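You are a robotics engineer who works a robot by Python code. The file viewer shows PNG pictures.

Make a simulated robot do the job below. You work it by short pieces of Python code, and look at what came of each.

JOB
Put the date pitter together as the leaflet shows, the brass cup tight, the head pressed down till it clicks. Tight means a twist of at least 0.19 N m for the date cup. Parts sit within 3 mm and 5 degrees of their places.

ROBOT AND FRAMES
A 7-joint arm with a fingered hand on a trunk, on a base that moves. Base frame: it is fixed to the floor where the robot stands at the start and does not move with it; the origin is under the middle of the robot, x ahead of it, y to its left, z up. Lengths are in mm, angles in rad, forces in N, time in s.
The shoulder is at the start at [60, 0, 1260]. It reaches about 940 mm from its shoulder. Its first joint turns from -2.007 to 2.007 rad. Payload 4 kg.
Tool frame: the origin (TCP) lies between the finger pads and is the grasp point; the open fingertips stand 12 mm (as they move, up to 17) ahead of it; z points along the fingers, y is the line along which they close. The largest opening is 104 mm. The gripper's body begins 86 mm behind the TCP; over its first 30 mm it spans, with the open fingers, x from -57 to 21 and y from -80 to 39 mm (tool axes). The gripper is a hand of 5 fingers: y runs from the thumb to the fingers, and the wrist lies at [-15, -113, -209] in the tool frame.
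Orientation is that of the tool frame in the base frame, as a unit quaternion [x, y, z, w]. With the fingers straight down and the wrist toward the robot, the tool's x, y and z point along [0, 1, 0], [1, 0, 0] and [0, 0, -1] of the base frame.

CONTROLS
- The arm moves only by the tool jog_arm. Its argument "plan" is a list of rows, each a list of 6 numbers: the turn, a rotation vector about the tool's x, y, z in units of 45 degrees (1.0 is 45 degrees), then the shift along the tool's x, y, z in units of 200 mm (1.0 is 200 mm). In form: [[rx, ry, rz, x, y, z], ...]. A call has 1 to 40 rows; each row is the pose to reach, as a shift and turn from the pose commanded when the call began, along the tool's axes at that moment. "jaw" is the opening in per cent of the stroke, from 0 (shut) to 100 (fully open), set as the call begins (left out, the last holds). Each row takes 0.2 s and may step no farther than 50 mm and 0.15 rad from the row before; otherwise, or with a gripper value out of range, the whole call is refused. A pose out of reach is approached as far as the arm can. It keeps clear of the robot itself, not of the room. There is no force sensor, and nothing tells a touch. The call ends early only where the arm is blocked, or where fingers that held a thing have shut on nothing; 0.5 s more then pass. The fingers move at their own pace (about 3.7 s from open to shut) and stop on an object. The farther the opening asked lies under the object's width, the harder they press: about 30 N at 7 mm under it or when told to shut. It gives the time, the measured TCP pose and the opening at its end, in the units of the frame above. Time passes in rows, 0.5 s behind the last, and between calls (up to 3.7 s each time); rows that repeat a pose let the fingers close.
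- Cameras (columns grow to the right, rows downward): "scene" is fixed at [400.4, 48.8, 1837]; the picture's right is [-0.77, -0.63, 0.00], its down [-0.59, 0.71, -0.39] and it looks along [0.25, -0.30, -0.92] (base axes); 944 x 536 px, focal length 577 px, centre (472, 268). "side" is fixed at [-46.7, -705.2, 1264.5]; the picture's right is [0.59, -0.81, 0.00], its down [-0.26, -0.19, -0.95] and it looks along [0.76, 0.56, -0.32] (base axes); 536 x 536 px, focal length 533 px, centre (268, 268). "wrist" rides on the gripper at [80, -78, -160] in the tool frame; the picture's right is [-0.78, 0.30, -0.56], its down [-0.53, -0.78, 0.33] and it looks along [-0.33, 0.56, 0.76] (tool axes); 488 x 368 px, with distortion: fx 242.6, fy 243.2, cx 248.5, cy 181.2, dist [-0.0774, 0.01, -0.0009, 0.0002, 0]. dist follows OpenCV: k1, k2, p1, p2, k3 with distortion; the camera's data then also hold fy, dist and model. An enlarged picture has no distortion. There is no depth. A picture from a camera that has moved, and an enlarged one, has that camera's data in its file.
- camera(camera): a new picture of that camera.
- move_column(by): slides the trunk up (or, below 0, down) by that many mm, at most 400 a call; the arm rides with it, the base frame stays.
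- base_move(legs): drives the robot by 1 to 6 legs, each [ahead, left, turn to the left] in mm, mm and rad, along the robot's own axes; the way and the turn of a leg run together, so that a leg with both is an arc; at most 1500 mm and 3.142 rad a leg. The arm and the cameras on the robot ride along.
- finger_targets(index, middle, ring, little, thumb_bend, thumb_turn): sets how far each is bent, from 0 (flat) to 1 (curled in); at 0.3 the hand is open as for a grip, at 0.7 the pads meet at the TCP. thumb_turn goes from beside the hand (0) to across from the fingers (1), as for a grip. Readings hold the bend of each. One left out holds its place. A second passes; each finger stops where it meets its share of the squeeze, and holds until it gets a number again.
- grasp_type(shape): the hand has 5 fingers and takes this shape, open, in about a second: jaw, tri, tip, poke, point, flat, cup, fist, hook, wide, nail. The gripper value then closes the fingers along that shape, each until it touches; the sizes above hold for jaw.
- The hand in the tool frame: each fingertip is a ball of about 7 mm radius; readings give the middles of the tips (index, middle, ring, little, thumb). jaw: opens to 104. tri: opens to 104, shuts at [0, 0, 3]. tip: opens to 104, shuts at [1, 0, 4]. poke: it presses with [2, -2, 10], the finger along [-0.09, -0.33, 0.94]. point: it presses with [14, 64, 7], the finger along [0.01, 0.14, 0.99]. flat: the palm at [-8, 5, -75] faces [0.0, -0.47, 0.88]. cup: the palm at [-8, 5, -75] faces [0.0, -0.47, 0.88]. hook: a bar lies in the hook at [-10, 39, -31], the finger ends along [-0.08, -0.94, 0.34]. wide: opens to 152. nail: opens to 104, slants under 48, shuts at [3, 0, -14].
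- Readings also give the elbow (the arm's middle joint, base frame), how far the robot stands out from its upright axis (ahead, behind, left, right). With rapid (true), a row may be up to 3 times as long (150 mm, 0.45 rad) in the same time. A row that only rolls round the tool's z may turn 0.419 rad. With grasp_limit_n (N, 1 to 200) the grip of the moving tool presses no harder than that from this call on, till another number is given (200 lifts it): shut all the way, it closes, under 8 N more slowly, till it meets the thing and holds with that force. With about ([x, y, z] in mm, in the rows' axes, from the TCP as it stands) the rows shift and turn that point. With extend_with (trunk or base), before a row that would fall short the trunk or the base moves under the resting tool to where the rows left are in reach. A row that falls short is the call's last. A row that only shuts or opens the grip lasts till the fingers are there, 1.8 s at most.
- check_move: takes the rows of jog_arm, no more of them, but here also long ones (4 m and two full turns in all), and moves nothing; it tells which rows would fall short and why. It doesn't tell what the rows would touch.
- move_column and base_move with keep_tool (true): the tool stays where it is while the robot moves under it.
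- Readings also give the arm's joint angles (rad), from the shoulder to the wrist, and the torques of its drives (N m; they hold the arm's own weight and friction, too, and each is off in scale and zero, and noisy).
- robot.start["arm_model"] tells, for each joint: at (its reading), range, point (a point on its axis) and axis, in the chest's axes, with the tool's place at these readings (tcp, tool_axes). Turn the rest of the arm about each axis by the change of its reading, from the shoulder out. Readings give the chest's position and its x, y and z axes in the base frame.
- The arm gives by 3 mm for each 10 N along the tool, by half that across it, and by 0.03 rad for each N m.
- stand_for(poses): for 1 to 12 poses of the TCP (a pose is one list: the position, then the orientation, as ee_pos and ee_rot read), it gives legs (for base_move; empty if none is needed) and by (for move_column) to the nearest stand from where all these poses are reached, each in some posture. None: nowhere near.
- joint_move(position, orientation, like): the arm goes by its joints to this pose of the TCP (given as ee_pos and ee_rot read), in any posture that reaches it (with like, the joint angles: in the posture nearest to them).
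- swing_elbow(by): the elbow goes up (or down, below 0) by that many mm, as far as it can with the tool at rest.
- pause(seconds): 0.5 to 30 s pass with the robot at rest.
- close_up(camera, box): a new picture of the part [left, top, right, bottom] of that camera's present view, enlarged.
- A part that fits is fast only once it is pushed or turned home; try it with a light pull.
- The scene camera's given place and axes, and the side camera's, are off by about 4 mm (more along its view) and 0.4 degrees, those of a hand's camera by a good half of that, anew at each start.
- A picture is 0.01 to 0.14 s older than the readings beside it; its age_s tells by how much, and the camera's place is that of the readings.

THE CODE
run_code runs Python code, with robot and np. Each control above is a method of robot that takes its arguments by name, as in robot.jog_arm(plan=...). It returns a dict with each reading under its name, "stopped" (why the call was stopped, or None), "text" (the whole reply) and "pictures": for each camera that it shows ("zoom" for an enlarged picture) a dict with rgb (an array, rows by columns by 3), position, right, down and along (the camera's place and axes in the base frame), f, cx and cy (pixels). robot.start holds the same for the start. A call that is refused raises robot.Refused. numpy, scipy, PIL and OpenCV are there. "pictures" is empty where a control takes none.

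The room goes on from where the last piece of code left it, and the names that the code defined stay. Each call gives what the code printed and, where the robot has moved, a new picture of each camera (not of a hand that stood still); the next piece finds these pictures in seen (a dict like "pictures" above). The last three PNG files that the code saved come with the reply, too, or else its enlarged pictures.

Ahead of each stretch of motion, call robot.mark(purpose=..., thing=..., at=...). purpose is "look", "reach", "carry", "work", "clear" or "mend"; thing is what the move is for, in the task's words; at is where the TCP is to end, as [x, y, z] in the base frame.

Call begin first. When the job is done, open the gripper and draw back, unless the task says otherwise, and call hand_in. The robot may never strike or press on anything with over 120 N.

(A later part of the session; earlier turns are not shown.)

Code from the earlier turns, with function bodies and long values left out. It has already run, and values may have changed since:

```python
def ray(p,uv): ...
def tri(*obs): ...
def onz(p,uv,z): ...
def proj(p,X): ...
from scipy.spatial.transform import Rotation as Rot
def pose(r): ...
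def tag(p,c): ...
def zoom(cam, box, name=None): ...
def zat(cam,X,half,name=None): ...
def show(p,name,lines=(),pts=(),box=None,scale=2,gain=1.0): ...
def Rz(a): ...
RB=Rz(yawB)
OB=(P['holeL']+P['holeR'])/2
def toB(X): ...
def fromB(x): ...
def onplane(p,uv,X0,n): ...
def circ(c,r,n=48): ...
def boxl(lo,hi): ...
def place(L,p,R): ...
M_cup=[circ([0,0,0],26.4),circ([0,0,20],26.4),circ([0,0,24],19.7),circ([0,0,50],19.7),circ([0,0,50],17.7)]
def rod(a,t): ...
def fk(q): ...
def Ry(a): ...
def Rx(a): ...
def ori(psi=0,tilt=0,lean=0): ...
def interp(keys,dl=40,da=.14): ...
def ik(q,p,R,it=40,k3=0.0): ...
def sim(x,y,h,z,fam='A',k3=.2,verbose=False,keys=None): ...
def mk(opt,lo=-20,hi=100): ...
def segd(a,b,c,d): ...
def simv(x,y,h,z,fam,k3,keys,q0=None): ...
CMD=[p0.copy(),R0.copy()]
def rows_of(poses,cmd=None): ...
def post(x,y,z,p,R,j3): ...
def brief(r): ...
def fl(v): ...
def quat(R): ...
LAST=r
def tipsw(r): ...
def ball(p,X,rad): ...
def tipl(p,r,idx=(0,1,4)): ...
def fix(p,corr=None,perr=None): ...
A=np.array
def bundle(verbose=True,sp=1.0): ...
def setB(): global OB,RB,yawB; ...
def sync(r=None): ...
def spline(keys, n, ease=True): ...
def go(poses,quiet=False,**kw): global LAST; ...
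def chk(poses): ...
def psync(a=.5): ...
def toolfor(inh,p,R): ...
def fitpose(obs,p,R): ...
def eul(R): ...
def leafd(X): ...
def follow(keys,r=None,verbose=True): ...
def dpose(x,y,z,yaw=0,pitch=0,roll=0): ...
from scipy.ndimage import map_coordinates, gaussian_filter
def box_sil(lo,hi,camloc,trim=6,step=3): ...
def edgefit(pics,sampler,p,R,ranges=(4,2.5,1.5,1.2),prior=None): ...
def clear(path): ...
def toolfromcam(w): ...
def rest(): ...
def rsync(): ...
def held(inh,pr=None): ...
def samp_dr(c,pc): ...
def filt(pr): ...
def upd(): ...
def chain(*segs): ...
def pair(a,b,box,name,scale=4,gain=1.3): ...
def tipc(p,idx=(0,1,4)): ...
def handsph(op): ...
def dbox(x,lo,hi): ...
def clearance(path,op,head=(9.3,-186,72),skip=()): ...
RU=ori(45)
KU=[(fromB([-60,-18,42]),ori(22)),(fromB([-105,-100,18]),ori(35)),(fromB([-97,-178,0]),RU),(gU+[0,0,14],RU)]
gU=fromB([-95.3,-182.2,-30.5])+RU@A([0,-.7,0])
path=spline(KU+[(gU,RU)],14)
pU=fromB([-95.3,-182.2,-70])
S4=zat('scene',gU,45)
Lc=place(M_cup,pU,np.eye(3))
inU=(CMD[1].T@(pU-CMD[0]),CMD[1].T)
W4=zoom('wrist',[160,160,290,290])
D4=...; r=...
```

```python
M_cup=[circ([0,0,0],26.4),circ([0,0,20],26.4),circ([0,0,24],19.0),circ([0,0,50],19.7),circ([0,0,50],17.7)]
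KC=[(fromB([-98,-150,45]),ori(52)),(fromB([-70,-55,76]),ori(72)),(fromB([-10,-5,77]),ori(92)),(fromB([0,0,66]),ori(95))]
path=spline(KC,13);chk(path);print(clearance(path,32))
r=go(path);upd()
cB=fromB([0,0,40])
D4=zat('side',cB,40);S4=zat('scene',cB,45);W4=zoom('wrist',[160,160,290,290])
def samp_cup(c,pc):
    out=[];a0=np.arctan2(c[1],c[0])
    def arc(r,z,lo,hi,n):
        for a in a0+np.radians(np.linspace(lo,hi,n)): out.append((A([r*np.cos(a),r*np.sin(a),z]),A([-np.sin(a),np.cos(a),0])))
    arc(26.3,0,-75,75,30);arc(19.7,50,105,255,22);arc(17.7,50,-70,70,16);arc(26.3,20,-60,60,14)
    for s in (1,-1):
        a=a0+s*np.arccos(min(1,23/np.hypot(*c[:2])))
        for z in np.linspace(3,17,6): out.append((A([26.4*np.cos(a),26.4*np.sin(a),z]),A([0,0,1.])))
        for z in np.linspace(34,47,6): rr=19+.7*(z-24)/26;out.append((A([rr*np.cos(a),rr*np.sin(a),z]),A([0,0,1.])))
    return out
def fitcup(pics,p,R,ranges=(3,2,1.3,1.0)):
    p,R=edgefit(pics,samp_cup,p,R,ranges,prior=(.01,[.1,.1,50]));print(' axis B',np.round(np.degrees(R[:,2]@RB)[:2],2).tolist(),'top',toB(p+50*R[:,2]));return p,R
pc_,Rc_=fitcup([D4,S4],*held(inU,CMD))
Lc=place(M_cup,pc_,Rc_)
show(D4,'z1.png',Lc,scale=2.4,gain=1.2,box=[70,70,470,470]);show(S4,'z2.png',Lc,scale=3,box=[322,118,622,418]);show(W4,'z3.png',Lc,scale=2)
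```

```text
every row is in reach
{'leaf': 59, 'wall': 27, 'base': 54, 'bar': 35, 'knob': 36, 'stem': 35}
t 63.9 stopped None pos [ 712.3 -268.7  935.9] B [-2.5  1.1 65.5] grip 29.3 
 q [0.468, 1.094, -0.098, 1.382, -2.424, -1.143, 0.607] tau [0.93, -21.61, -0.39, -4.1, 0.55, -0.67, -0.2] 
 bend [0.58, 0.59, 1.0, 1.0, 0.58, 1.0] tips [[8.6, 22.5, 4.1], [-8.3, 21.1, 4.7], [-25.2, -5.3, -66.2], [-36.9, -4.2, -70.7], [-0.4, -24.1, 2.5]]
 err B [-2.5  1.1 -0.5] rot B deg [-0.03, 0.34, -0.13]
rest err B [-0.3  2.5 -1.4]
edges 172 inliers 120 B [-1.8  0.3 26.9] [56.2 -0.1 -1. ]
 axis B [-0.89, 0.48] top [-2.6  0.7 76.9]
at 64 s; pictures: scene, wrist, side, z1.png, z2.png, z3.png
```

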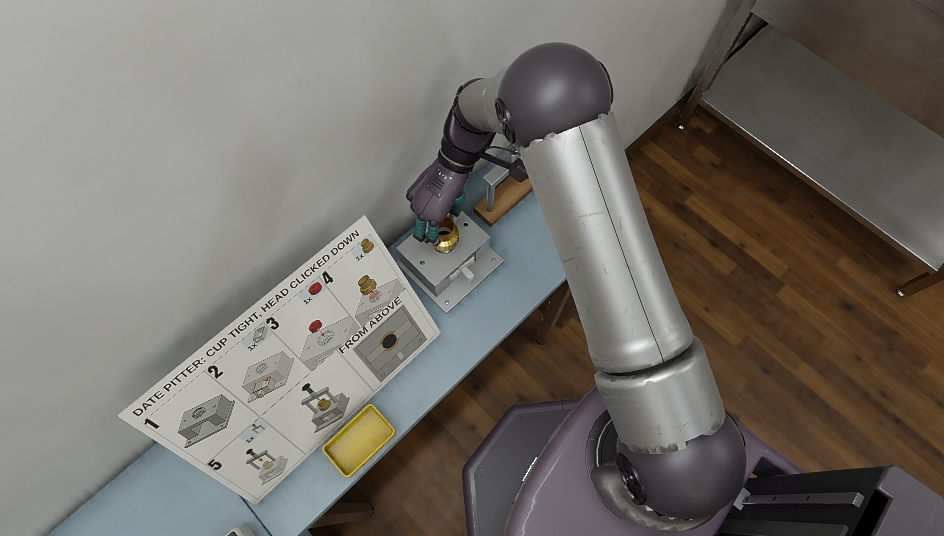

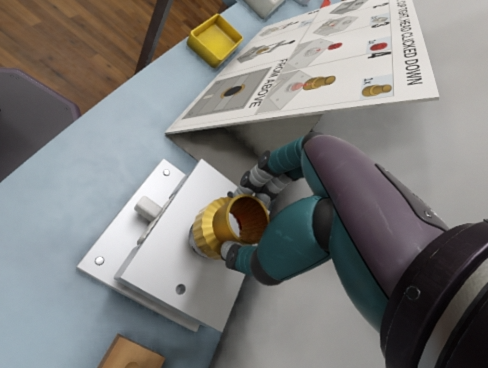

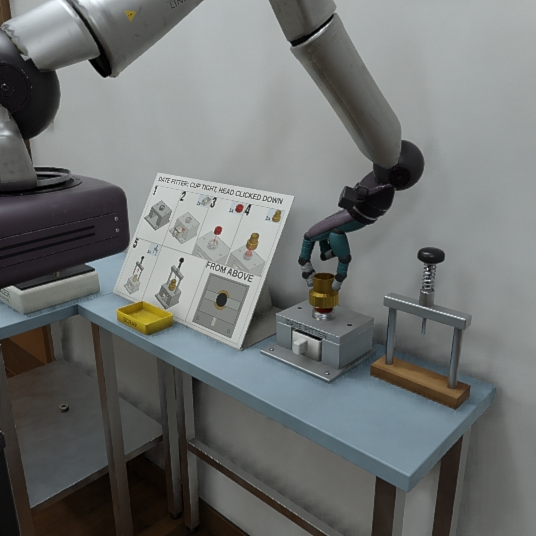

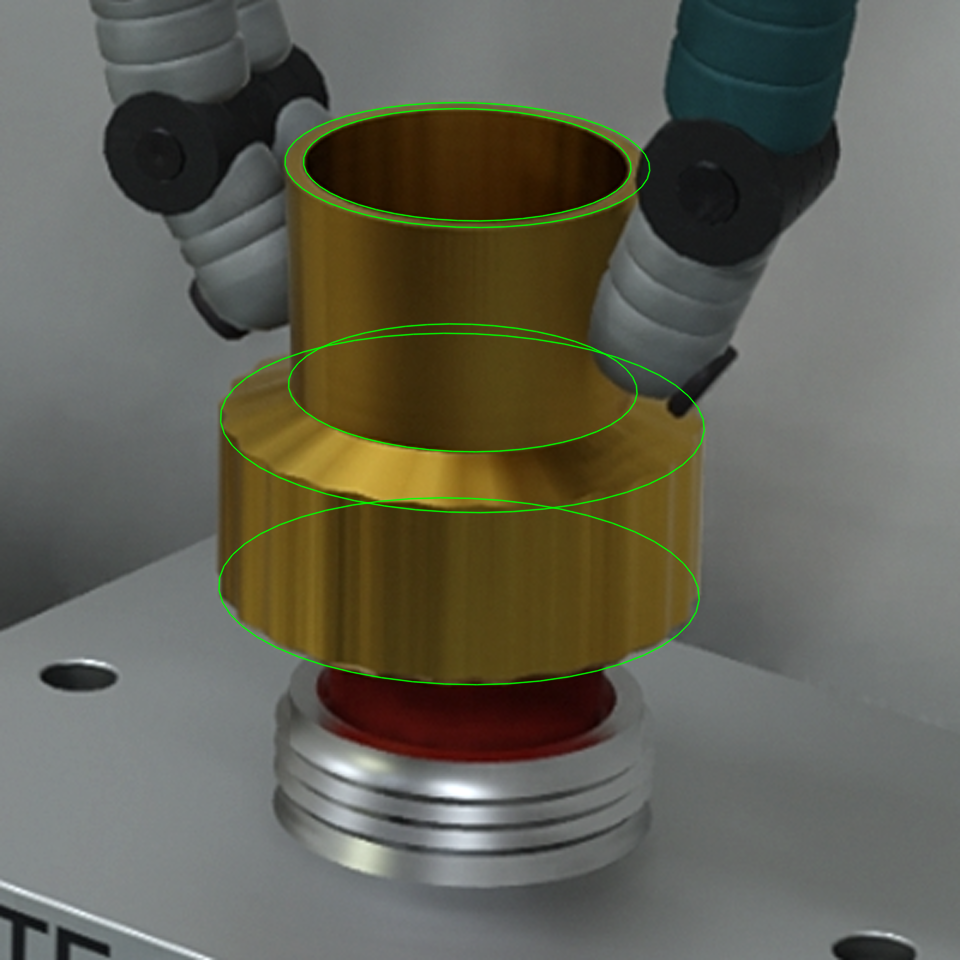

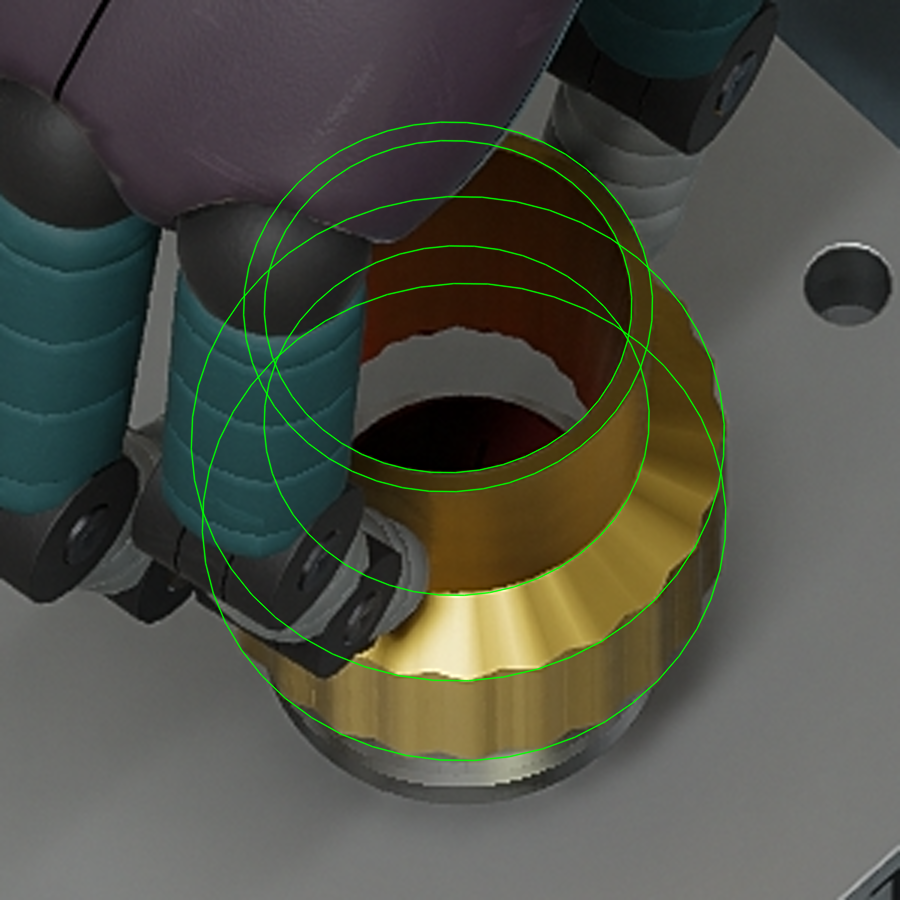

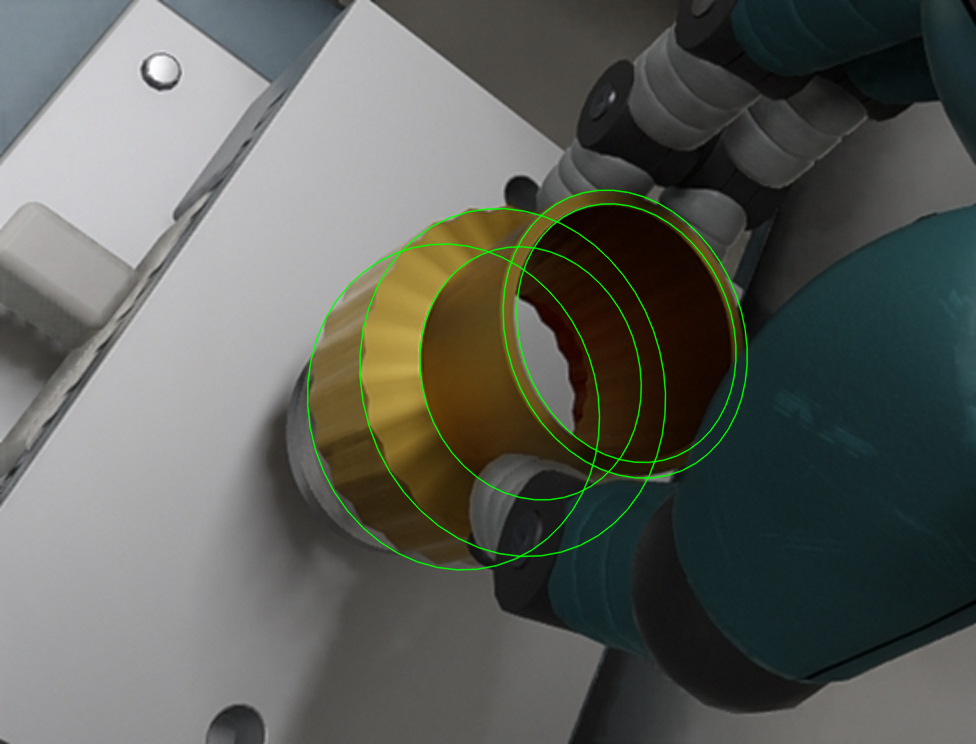

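```python
def align(R,v=A([0,0,1.])):
    a=np.cross(R[:,2],v);return Rot.from_rotvec(a).as_matrix()@R
inU=(CMD[1].T@(pc_-CMD[0]),CMD[1].T@Rc_);Rc0=align(Rc_)
AX=A([-.3,.1,0])
def cuppose(z,turn=0): return fromB(AX+[0,0,z]),Rz(turn)@Rc0
def lookcup(guess,names=('z1.png','z2.png'),ranges=(4,2.5,1.3,1.0)):
    global D4,S4
    D4=zat('side',fromB([0,0,30]),40);S4=zat('scene',fromB([0,0,30]),45)
    p,R=fitcup([D4,S4],*guess,ranges=ranges);Lc=place(M_cup,p,R)
    if names:
        show(D4,names[0],[Lc[0],Lc[3]],scale=2.4,gain=1.2,box=[70,70,470,470]);show(S4,names[1],[Lc[0],Lc[3]],scale=2.6,box=[322,118,622,418])
    return p,R
r=go(spline([toolfor(inU,*cuppose(21)),toolfor(inU,*cuppose(8))],7))
pc_,Rc_=lookcup(cuppose(10))
```

```text
t 65.5 stopped None pos [ 715.5 -269.8  922.7] B [ 0.8  0.4 52.3] grip 29.3 
 q [0.468, 1.141, -0.101, 1.337, -2.423, -1.155, 0.604] tau [0.98, -18.67, -1.79, -3.91, 0.25, 0.59, -0.24] 
 bend [0.58, 0.59, 1.0, 1.0, 0.58, 1.0] tips [[8.6, 21.1, 3.8], [-9.3, 20.4, 4.2], [-25.2, -5.3, -66.2], [-36.9, -4.2, -70.7], [-0.2, -22.6, 2.5]]
 err B [-1.   0.5  5.5] rot B deg [-0.09, -0.24, 0.49]
edges 177 inliers 130 B [ 0.3 -0.4 14.3] [56.2  0.5 -0.4]
 axis B [-0.04, 0.61] top [ 0.2  0.2 64.3]
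at 66 s; pictures: scene, wrist, side, z1.png, z2.png
```

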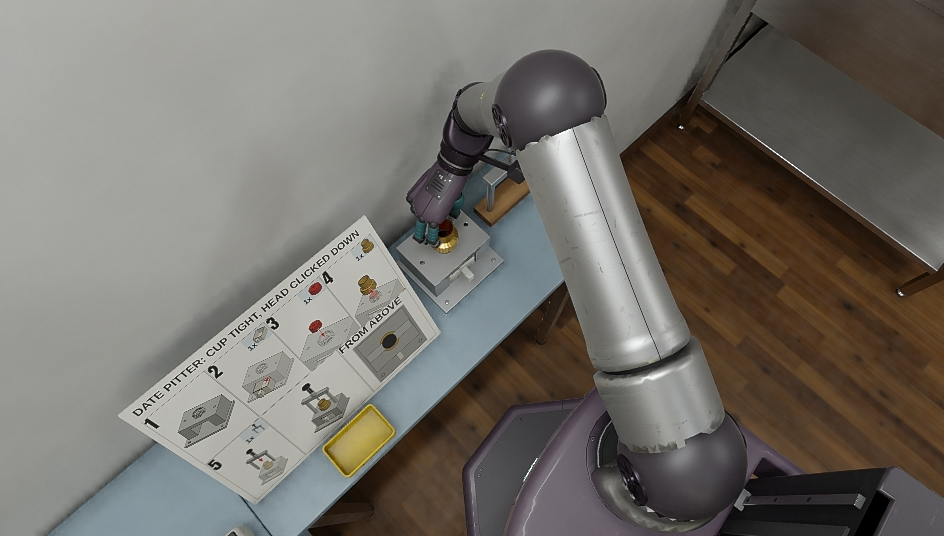

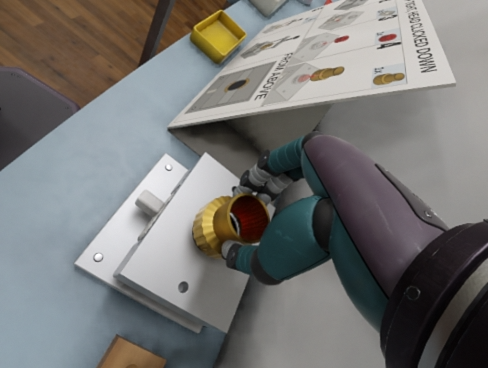

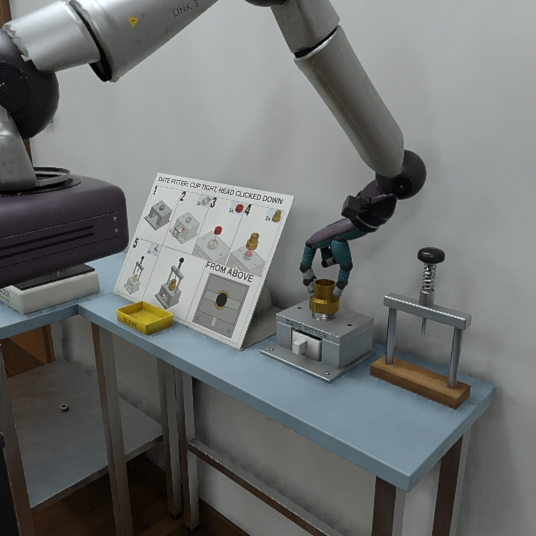

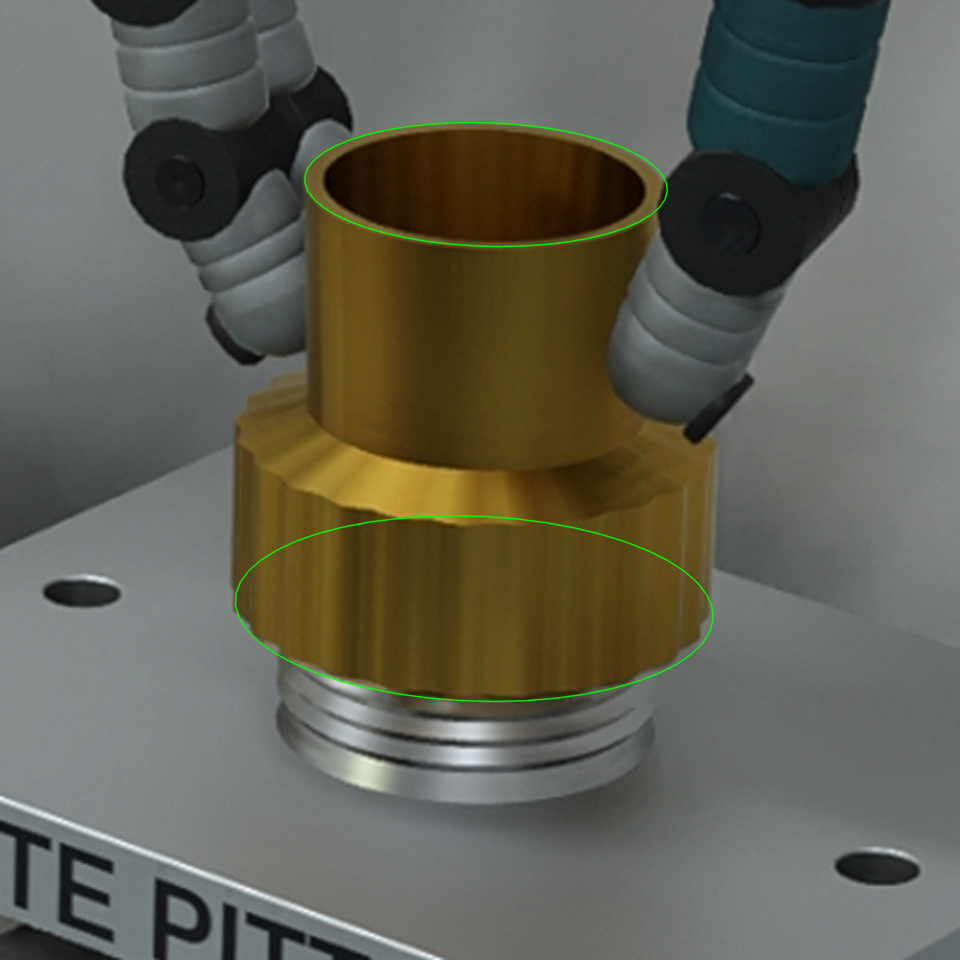

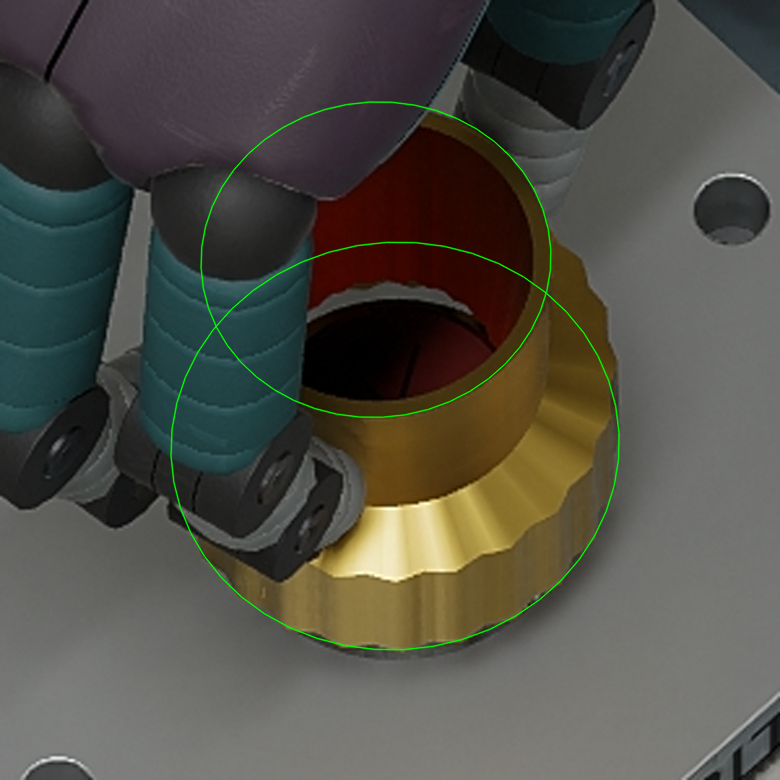

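```python
def stroke(z0,z1,a0,a1,n):
    w=np.minimum(np.minimum(np.arange(1,n+1),np.arange(n,0,-1)),3.);s=np.cumsum(w)/w.sum()
    return [toolfor(inU,*cuppose(z0+(z1-z0)*t,a0+(a1-a0)*t)) for t in s]
path=stroke(11.3,10.3,0,-125,18);chk(path)
robot.mark(purpose='work',thing='brass cup',at=fl(path[-1][0]))
r=go(path)
pc_,Rc_=lookcup(cuppose(12))
W4=zoom('wrist',[160,160,290,290]);show(W4,'z3.png',scale=1.6)
```

```text
every row is in reach
t 69.6 stopped None pos [ 712.8 -270.1  921.8] B [-1.9 -0.2 51.4] grip 30.2 
 q [0.066, 0.946, -0.26, 2.005, 0.152, -0.4, 0.323] tau [0.77, -15.87, -2.87, -0.9, 0.21, -0.44, -0.08] 
 bend [0.59, 0.6, 1.0, 1.0, 0.58, 1.0] tips [[9.2, 21.2, 3.8], [-9.3, 20.4, 4.2], [-25.2, -5.3, -66.2], [-36.9, -4.2, -70.7], [-0.7, -24.1, 3.4]]
 err B [-0.2  1.2  2.3] rot B deg [0.17, -0.11, 0.56]
edges 138 inliers 75 B [-0.8 -0.7 12.9] [56.2  1.3  0.2]
 axis B [0.95, 0.98] top [ 0.1  0.1 62.9]
at 70 s; pictures: scene, wrist, side, z1.png, z2.png, z3.png
```

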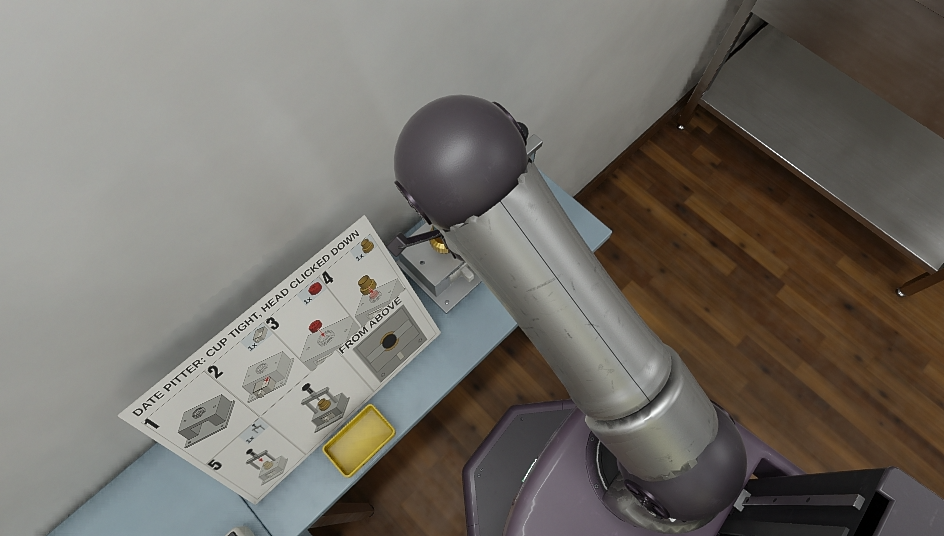

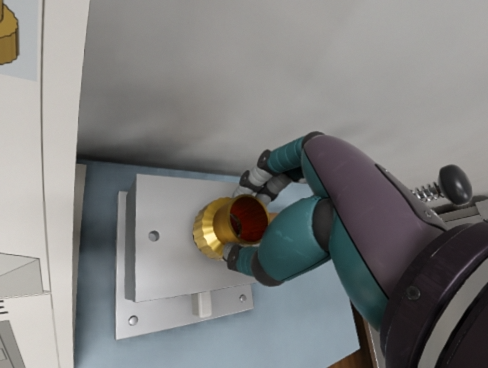

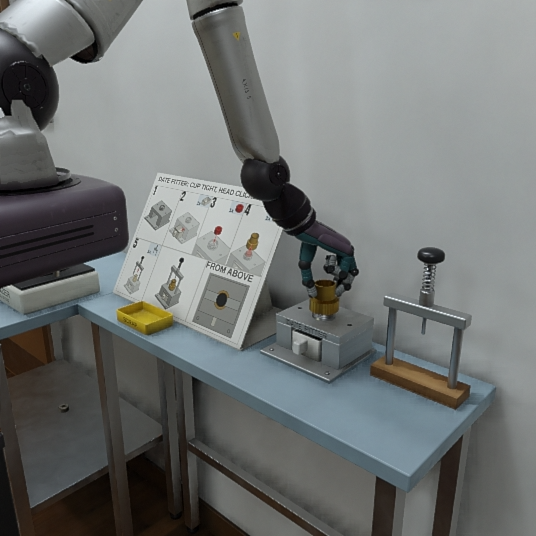

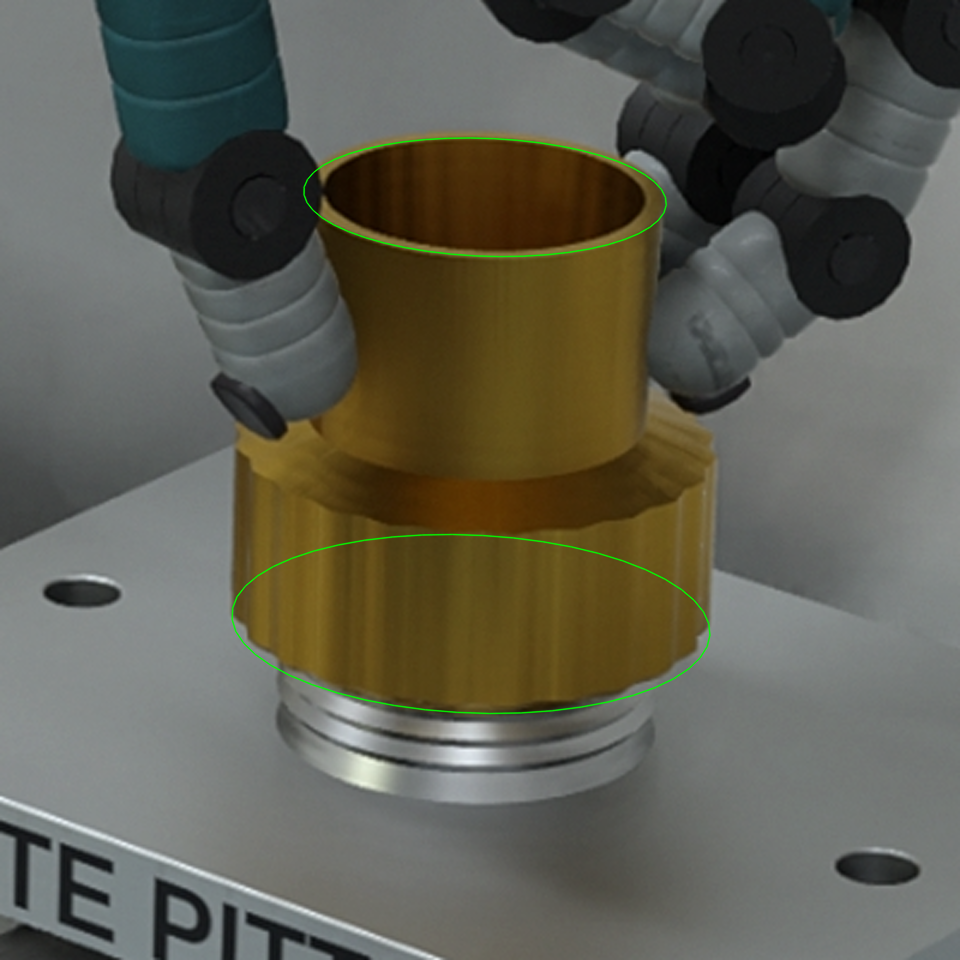

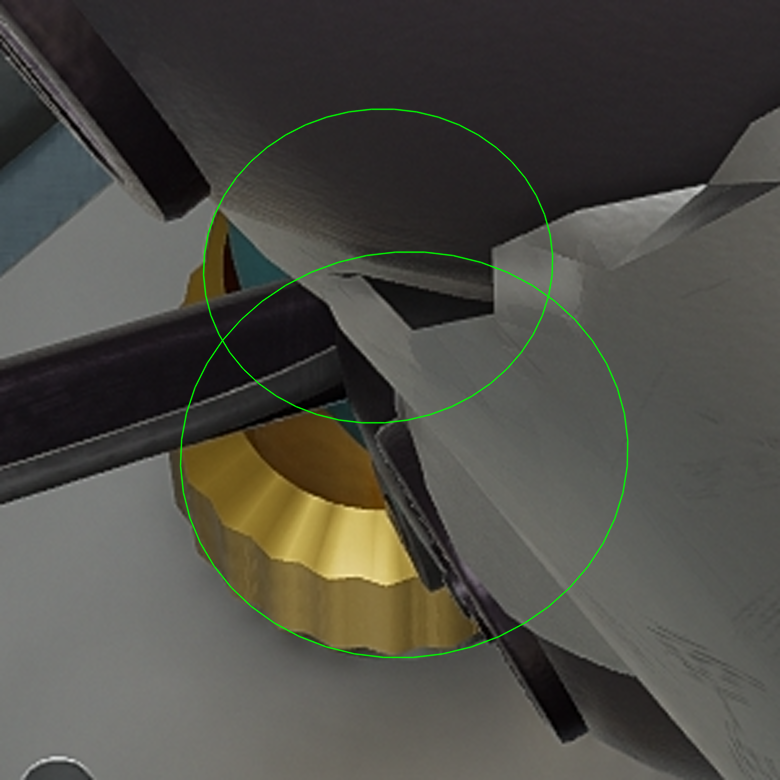

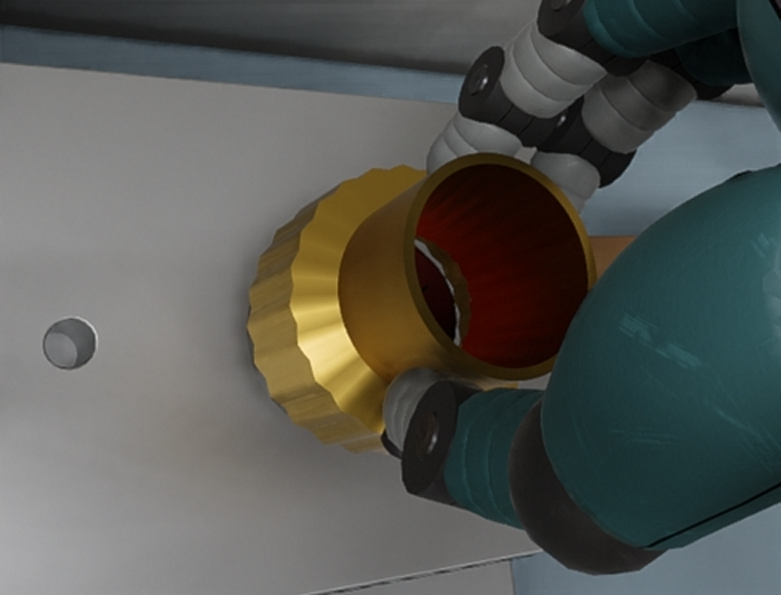

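```python
# seated height from the leaflet's drawing
X=A([[-50,70,0],[-50,-70,0],[54.5,-70,0],[-85,78,-62],[-85,-78,-62],[59,-78,-62],[-50,-70,-62],[-12,68,122],[-12,-68,122],[12,-68,122],[12,68,122]],float)
U=A([(392,361),(541,282),(572,196),(410,429),(583,335),(614,223),(567,320),(330,257),(481,177),(487,161),(337,240)],float)
Xh=np.c_[X/100,np.ones(len(X))];M=np.vstack([np.c_[Xh,0*Xh,-U[:,:1]/500*Xh],np.c_[0*Xh,Xh,-U[:,1:]/500*Xh]]);Pm=np.linalg.svd(M)[2][-1].reshape(3,4)
def pj(x): v=Pm@np.r_[A(x)/100,1];return v[:2]/v[2]*500
print('fit',np.abs(A([pj(x) for x in X])-U).max(),[(z,pj([0,0,z+50])) for z in (0,4,8,12)])
def cupz(pic):
    im=gaussian_filter(np.asarray(pic['rgb']).astype(float),(.6,1,0));q=fix(pic);v=q['position']-OB;v[2]=0;v/=np.linalg.norm(v)
    zs=np.arange(-2,20,.02);uv=A([proj(q,OB+17.7*v+[0,0,50+z]) for z in zs])-.5
    pr=sum(map_coordinates(im[...,1],(uv+[o,0]).T[::-1],order=3) for o in (-6,-3,0,3,6));g=-np.gradient(gaussian_filter(pr,6))
    return round(float(zs[g.argmax()]),2)
ZC=[cupz(D4)];print('cup z',ZC)
def tp(psi,z):
    t=(95-psi)/125;return fromB(AX+(1-t)*A([1.2,-.3,0])+t*A([-1,-.6,0])+[0,0,z]),ori(psi)
def sweep(a0,a1,z0,z1,n):
    w=np.minimum(np.minimum(np.arange(1,n+1),np.arange(n,0,-1)),2.);s=np.cumsum(w)/w.sum()
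    return [tp(a0+(a1-a0)*t,z0+(z1-z0)*t) for t in s]
def cycle(a_from=-30,hi=95,lo=-30,lim=15):
    global r
    z=ZC[-1]+39
    n=lambda d:int(np.ceil(abs(d)/8.4))+1
    robot.mark(purpose='reach',thing='brass cup',at=fl(tp(hi,z)[0]))
    r=go([tp(a_from,z-.5),tp(a_from,z)]+sweep(a_from,hi,z,z,n(hi-a_from)),jaw=50,quiet=True)
    z1=cupz(zat('side',fromB([0,0,30]),40));print('after release',z1,r['grip_width'],r['joint angles'])
    if r['stopped'] or abs(z1-ZC[-1])>.8: return
    robot.mark(purpose='work',thing='brass cup',at=fl(tp(lo,z-2)[0]))
    r=go([tp(hi,z)]*3+sweep(hi,lo,z-1,z-1-1.2*(hi-lo)/125,n(hi-lo)),jaw=22,grasp_limit_n=lim)
    d=zat('side',fromB([0,0,30]),40);ZC.append(cupz(d));print('cup z',ZC)
    show(d,'z1.png',scale=2,gain=1.2,box=[70,70,470,470]);show(zoom('wrist',[160,160,290,290]),'z2.png',scale=1.6)
cycle()
```

```text
fit 9.33741163281843 [(0, array([450.8, 251.7])), (4, array([448.5, 249.3])), (8, array([446.2, 247. ])), (12, array([443.9, 244.6]))]
cup z [13.24]
 err B [ 0.1 -0.1 -0.5] rot B deg [-0.22, -0.14, 0.33]
after release 13.22 52.0 [0.518, 1.126, -0.021, 1.36, -2.492, -1.103, 0.627]
t 78.8 stopped None pos [ 712.3 -271.6  920.1] B [-2.2 -1.8 49.7] grip 31.1 
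 q [0.052, 0.944, -0.265, 1.998, 0.197, -0.375, 0.286] tau [-0.11, -15.75, -2.01, -0.89, 0.04, -0.19, -0.06] 
 bend [0.58, 0.6, 1.0, 1.0, 0.57, 1.0] tips [[9.1, 22.3, 4.2], [-9.4, 20.4, 2.9], [-24.2, -4.5, -65.9], [-37.0, -6.2, -69.9], [0.5, -23.7, 1.7]]
 err B [-0.9 -1.3 -0.3] rot B deg [0.16, -0.03, 0.1]
cup z [13.24, 12.22]
at 79 s; pictures: scene, wrist, side, z1.png, z2.png
```

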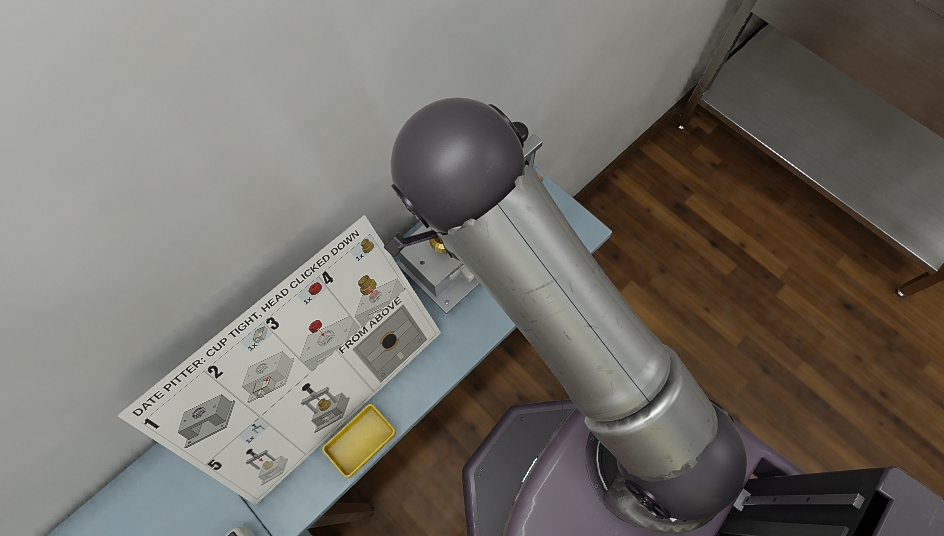

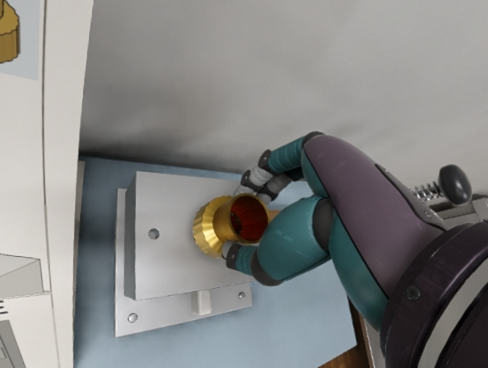

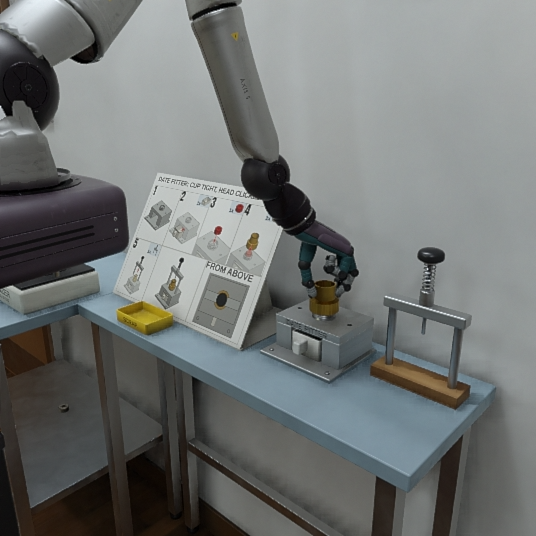

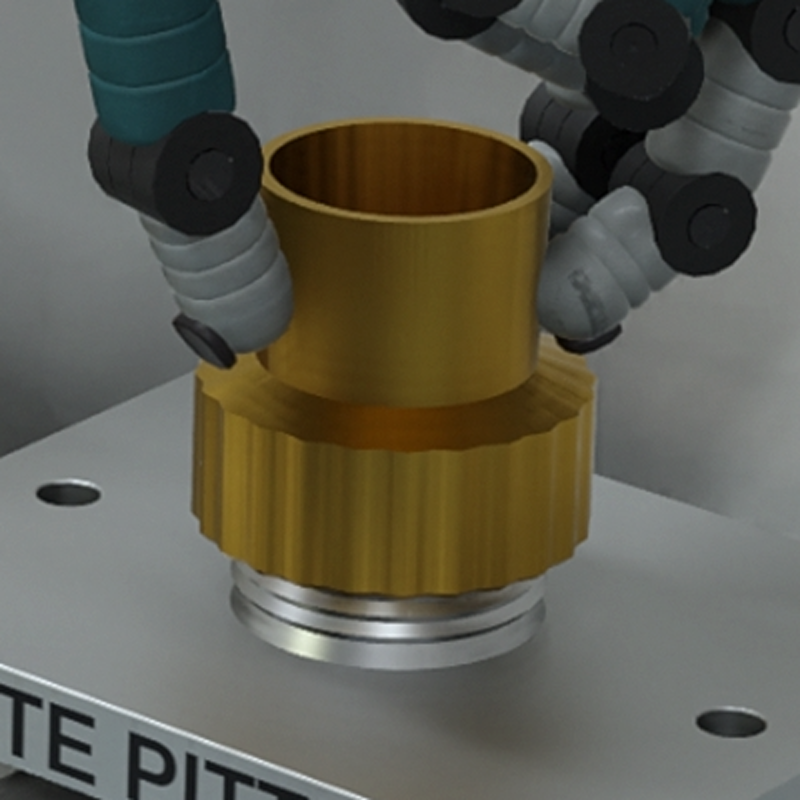

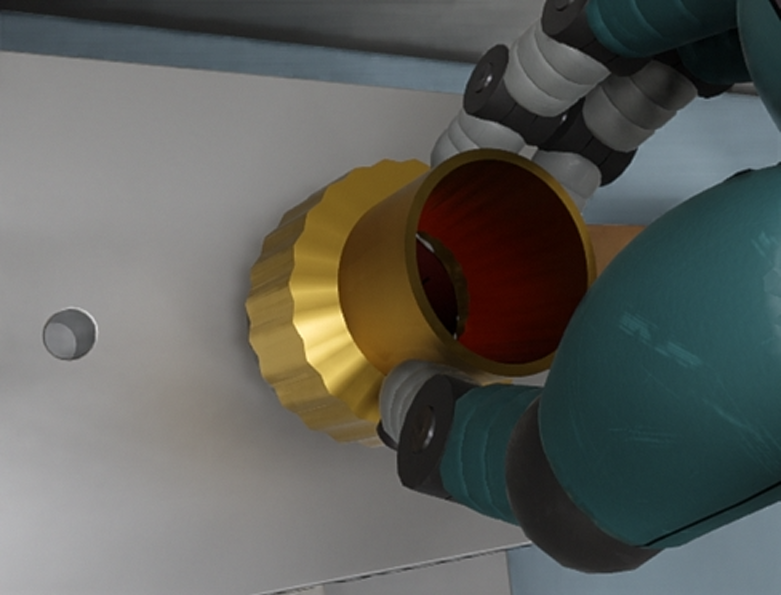

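```python
for hi,lo in ((95,-30),(97,-43)):
    st_=[tp(a,46) for a in np.linspace(hi,lo,16)];print(hi,lo,clearance(st_,52))
    q=A(LAST['joint angles']);C=A(LAST['chest position']);RCh=A(LAST['chest axes']).T
    for c in range(9):
        ms=0;m6=9
        for i,(p,R) in enumerate(st_[::-1]+st_):
            qn,e=ik(q,RCh.T@(p-C),RCh.T@R);ms=max(ms,abs(qn-q).max()) if i else 0;q=qn;m6=min(m6,abs(q[5]))
            if i==15: qh=q.copy()
        print(c,np.round(qh,2).tolist(),np.round(q,2).tolist(),round(ms,2),round(m6,2))
L1=zoom('side',[140,245,205,315]);show(L1,'z1.png',scale=2,gain=1.2)
L2=zoom('scene',[285,370,365,440]);show(L2,'z2.png',scale=2.4,gain=1.3,box=[270,30,700,500])
```

```text
95 -30 {'leaf': 51, 'wall': 26, 'base': 34, 'bar': 58, 'knob': 58, 'stem': 75}
0 [0.54, 1.15, 0.0, 1.34, -2.51, -1.09, 0.64] [0.03, 0.96, -0.28, 1.99, 0.18, -0.37, 0.32] 0.46 0.23
1 [0.52, 1.15, -0.02, 1.34, -2.49, -1.1, 0.63] [0.03, 0.97, -0.29, 1.99, 0.17, -0.37, 0.34] 0.42 0.28
2 [0.51, 1.15, -0.03, 1.34, -2.48, -1.11, 0.62] [0.02, 0.97, -0.3, 1.99, 0.16, -0.37, 0.35] 0.4 0.3
3 [0.51, 1.15, -0.04, 1.34, -2.47, -1.11, 0.62] [0.02, 0.97, -0.3, 1.99, 0.16, -0.37, 0.36] 0.38 0.32
4 [0.5, 1.15, -0.05, 1.34, -2.46, -1.11, 0.61] [0.01, 0.97, -0.3, 1.99, 0.15, -0.37, 0.36] 0.37 0.33
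5 [0.5, 1.15, -0.05, 1.34, -2.46, -1.11, 0.61] [0.01, 0.97, -0.31, 1.99, 0.15, -0.37, 0.37] 0.36 0.34
6 [0.5, 1.15, -0.06, 1.34, -2.45, -1.12, 0.61] [0.01, 0.97, -0.31, 1.99, 0.15, -0.37, 0.37] 0.36 0.34
7 [0.5, 1.15, -0.06, 1.34, -2.45, -1.12, 0.61] [0.01, 0.97, -0.31, 1.99, 0.15, -0.37, 0.37] 0.35 0.35
8 [0.49, 1.15, -0.06, 1.34, -2.45, -1.12, 0.61] [0.01, 0.97, -0.31, 1.99, 0.14, -0.37, 0.38] 0.35 0.35
97 -43 {'leaf': 28, 'wall': 22, 'base': 34, 'bar': 58, 'knob': 58, 'stem': 75}
0 [0.53, 1.15, 0.0, 1.33, -2.53, -1.11, 0.63] [-0.15, 1.01, -0.42, 1.96, 0.5, -0.26, 0.35] 0.61 0.23
1 [0.53, 1.15, -0.01, 1.33, -2.52, -1.11, 0.63] [-0.15, 1.01, -0.42, 1.96, 0.49, -0.26, 0.36] 0.56 0.26
2 [0.52, 1.15, -0.01, 1.33, -2.52, -1.12, 0.62] [-0.15, 1.01, -0.42, 1.96, 0.49, -0.26, 0.36] 0.54 0.26
3 [0.52, 1.15, -0.01, 1.33, -2.52, -1.12, 0.62] [-0.15, 1.01, -0.42, 1.96, 0.49, -0.26, 0.36] 0.54 0.26
4 [0.52, 1.15, -0.01, 1.33, -2.52, -1.12, 0.62] [-0.15, 1.01, -0.42, 1.96, 0.49, -0.26, 0.36] 0.54 0.26
5 [0.52, 1.15, -0.01, 1.33, -2.52, -1.12, 0.62] [-0.15, 1.01, -0.42, 1.96, 0.49, -0.26, 0.36] 0.54 0.26
6 [0.52, 1.15, -0.01, 1.33, -2.52, -1.12, 0.62] [-0.15, 1.01, -0.42, 1.96, 0.49, -0.26, 0.36] 0.54 0.26
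7 [0.52, 1.15, -0.01, 1.33, -2.52, -1.12, 0.62] [-0.15, 1.01, -0.42, 1.96, 0.49, -0.26, 0.36] 0.54 0.26
8 [0.52, 1.15, -0.01, 1.33, -2.52, -1.12, 0.62] [-0.15, 1.01, -0.42, 1.96, 0.49, -0.26, 0.36] 0.54 0.26
at 79 s; pictures: z1.png, z2.png
```

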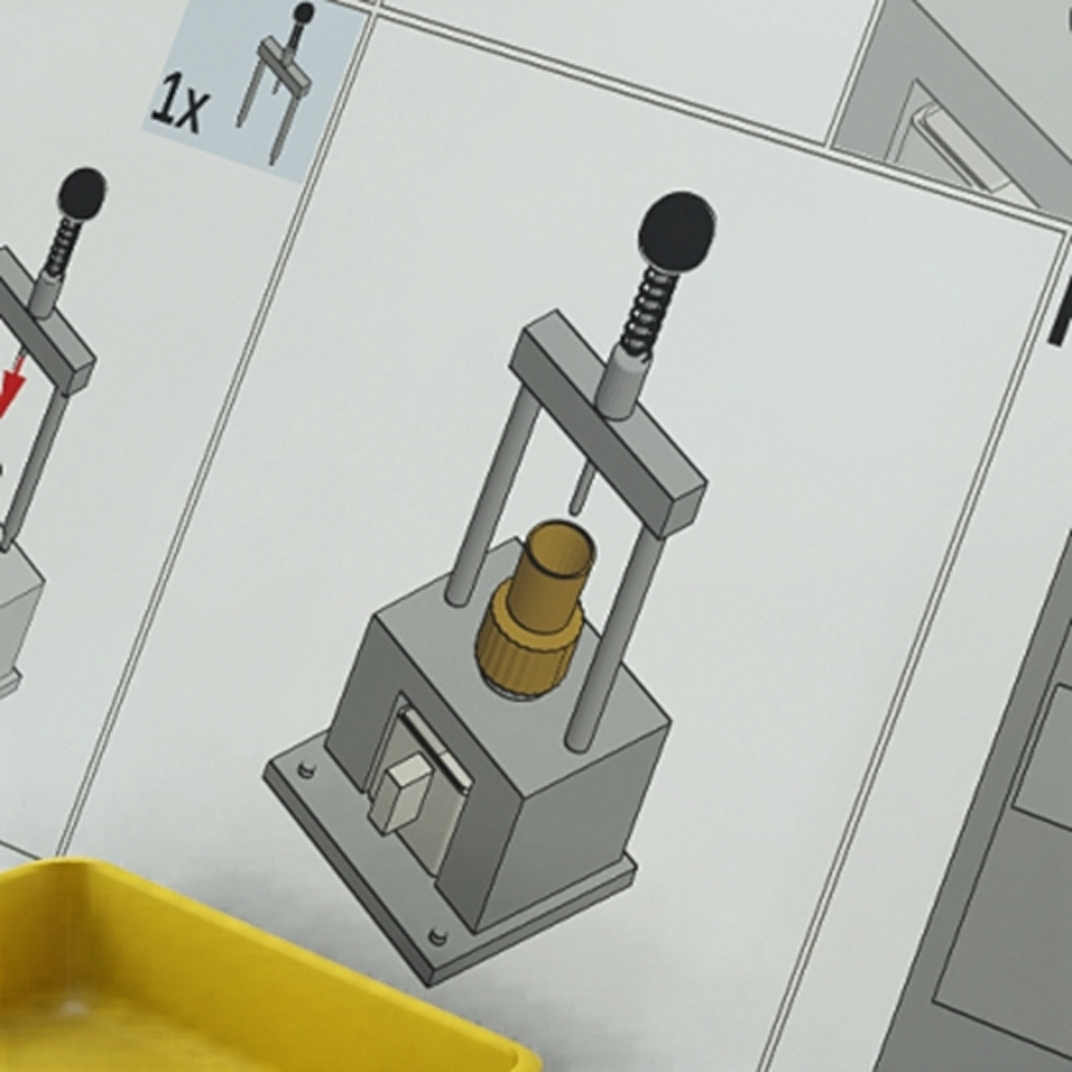

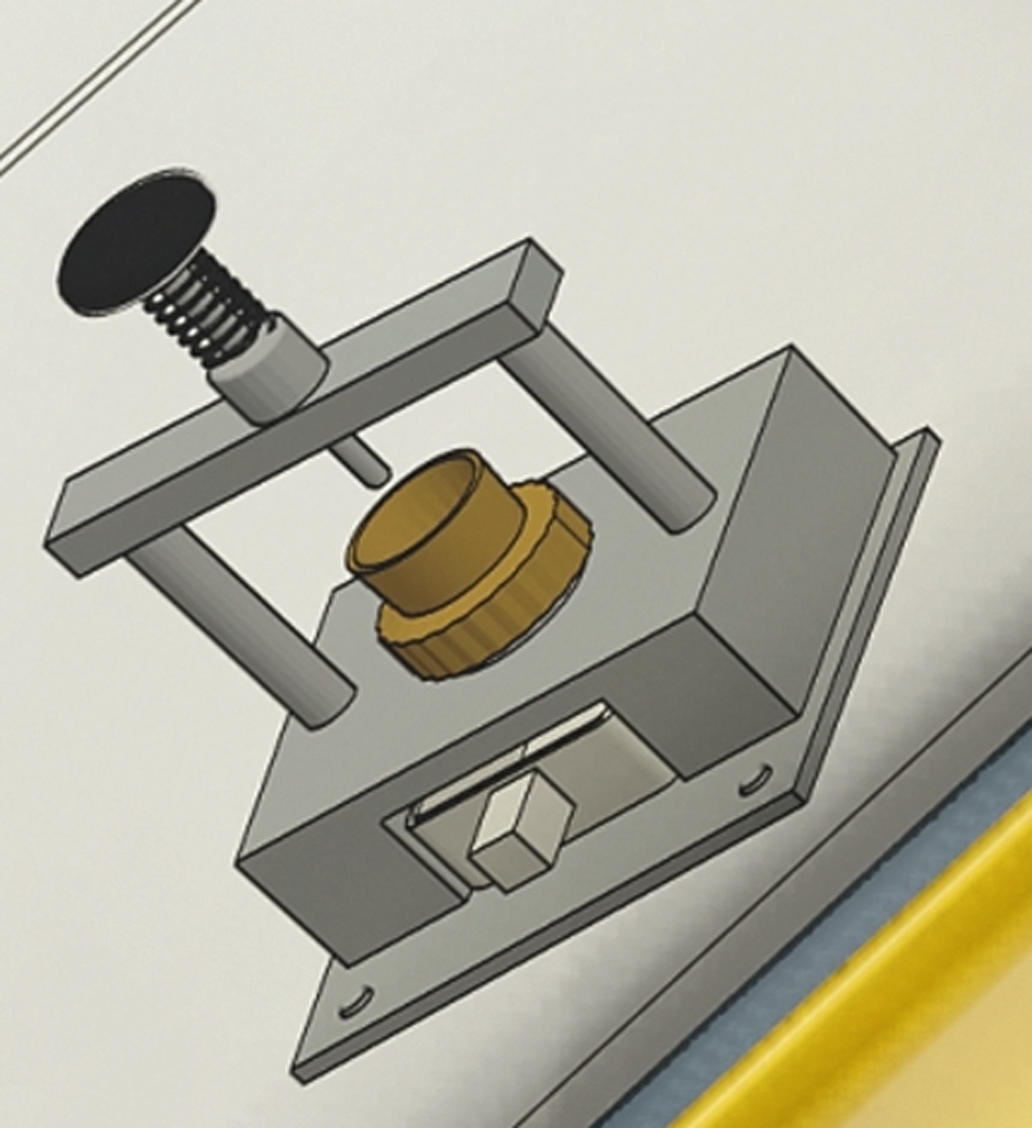

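```python
X=A([[-50,70,0],[-50,-70,0],[54.5,-70,0],[54.5,70,0],[-85,78,-62],[-85,-78,-62],[59,-78,-62],[-50,-70,-62],[-50,70,-62],[54.5,-70,-62]],float)
U=A([(375,615),(524,799),(672,720),(516,538),(269,761),(435,970),(637,867),(476,932),(325,748),(624,852)],float)
Xh=np.c_[X/100,np.ones(len(X))];M=np.vstack([np.c_[Xh,0*Xh,-U[:,:1]/500*Xh],np.c_[0*Xh,Xh,-U[:,1:]/500*Xh]]);Pm=np.linalg.svd(M)[2][-1].reshape(3,4)
zs=np.arange(0,140,.1)
print('fit',np.abs(A([pj(x) for x in X])-U).max(),'cup top',zs[np.argmin([np.linalg.norm(pj([0,0,z])-[560,549]) for z in zs])],'bar top',zs[np.argmin([np.linalg.norm(pj([-12,-68,z])-[673,501]) for z in zs])])
cycle()
```

```text
fit 3.7872829536750032 cup top 56.1 bar top 124.4
 err B [-0.   0.5 -0.2] rot B deg [-0.44, -0.16, 0.22]
after release 12.2 52.2 [0.517, 1.126, -0.021, 1.363, -2.491, -1.096, 0.63]
t 89.0 stopped None pos [ 713.4 -271.7  920.5] B [-1.1 -1.7 50.1] grip 29.2 
 q [0.065, 0.948, -0.251, 1.993, 0.218, -0.375, 0.253] tau [-0.07, -17.94, -1.51, -2.16, 0.15, -0.74, 0.04] 
 bend [0.58, 0.6, 1.0, 1.0, 0.58, 1.0] tips [[7.8, 22.0, 4.0], [-9.6, 21.0, 4.6], [-24.9, -3.8, -66.3], [-36.7, -5.6, -71.2], [-1.1, -24.4, 2.2]]
 err B [ 0.2 -1.2  1.1] rot B deg [-0.03, 0.25, 0.51]
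cup z [13.24, 12.22, 11.18]
at 89 s; pictures: scene, wrist, side, z1.png, z2.png
```

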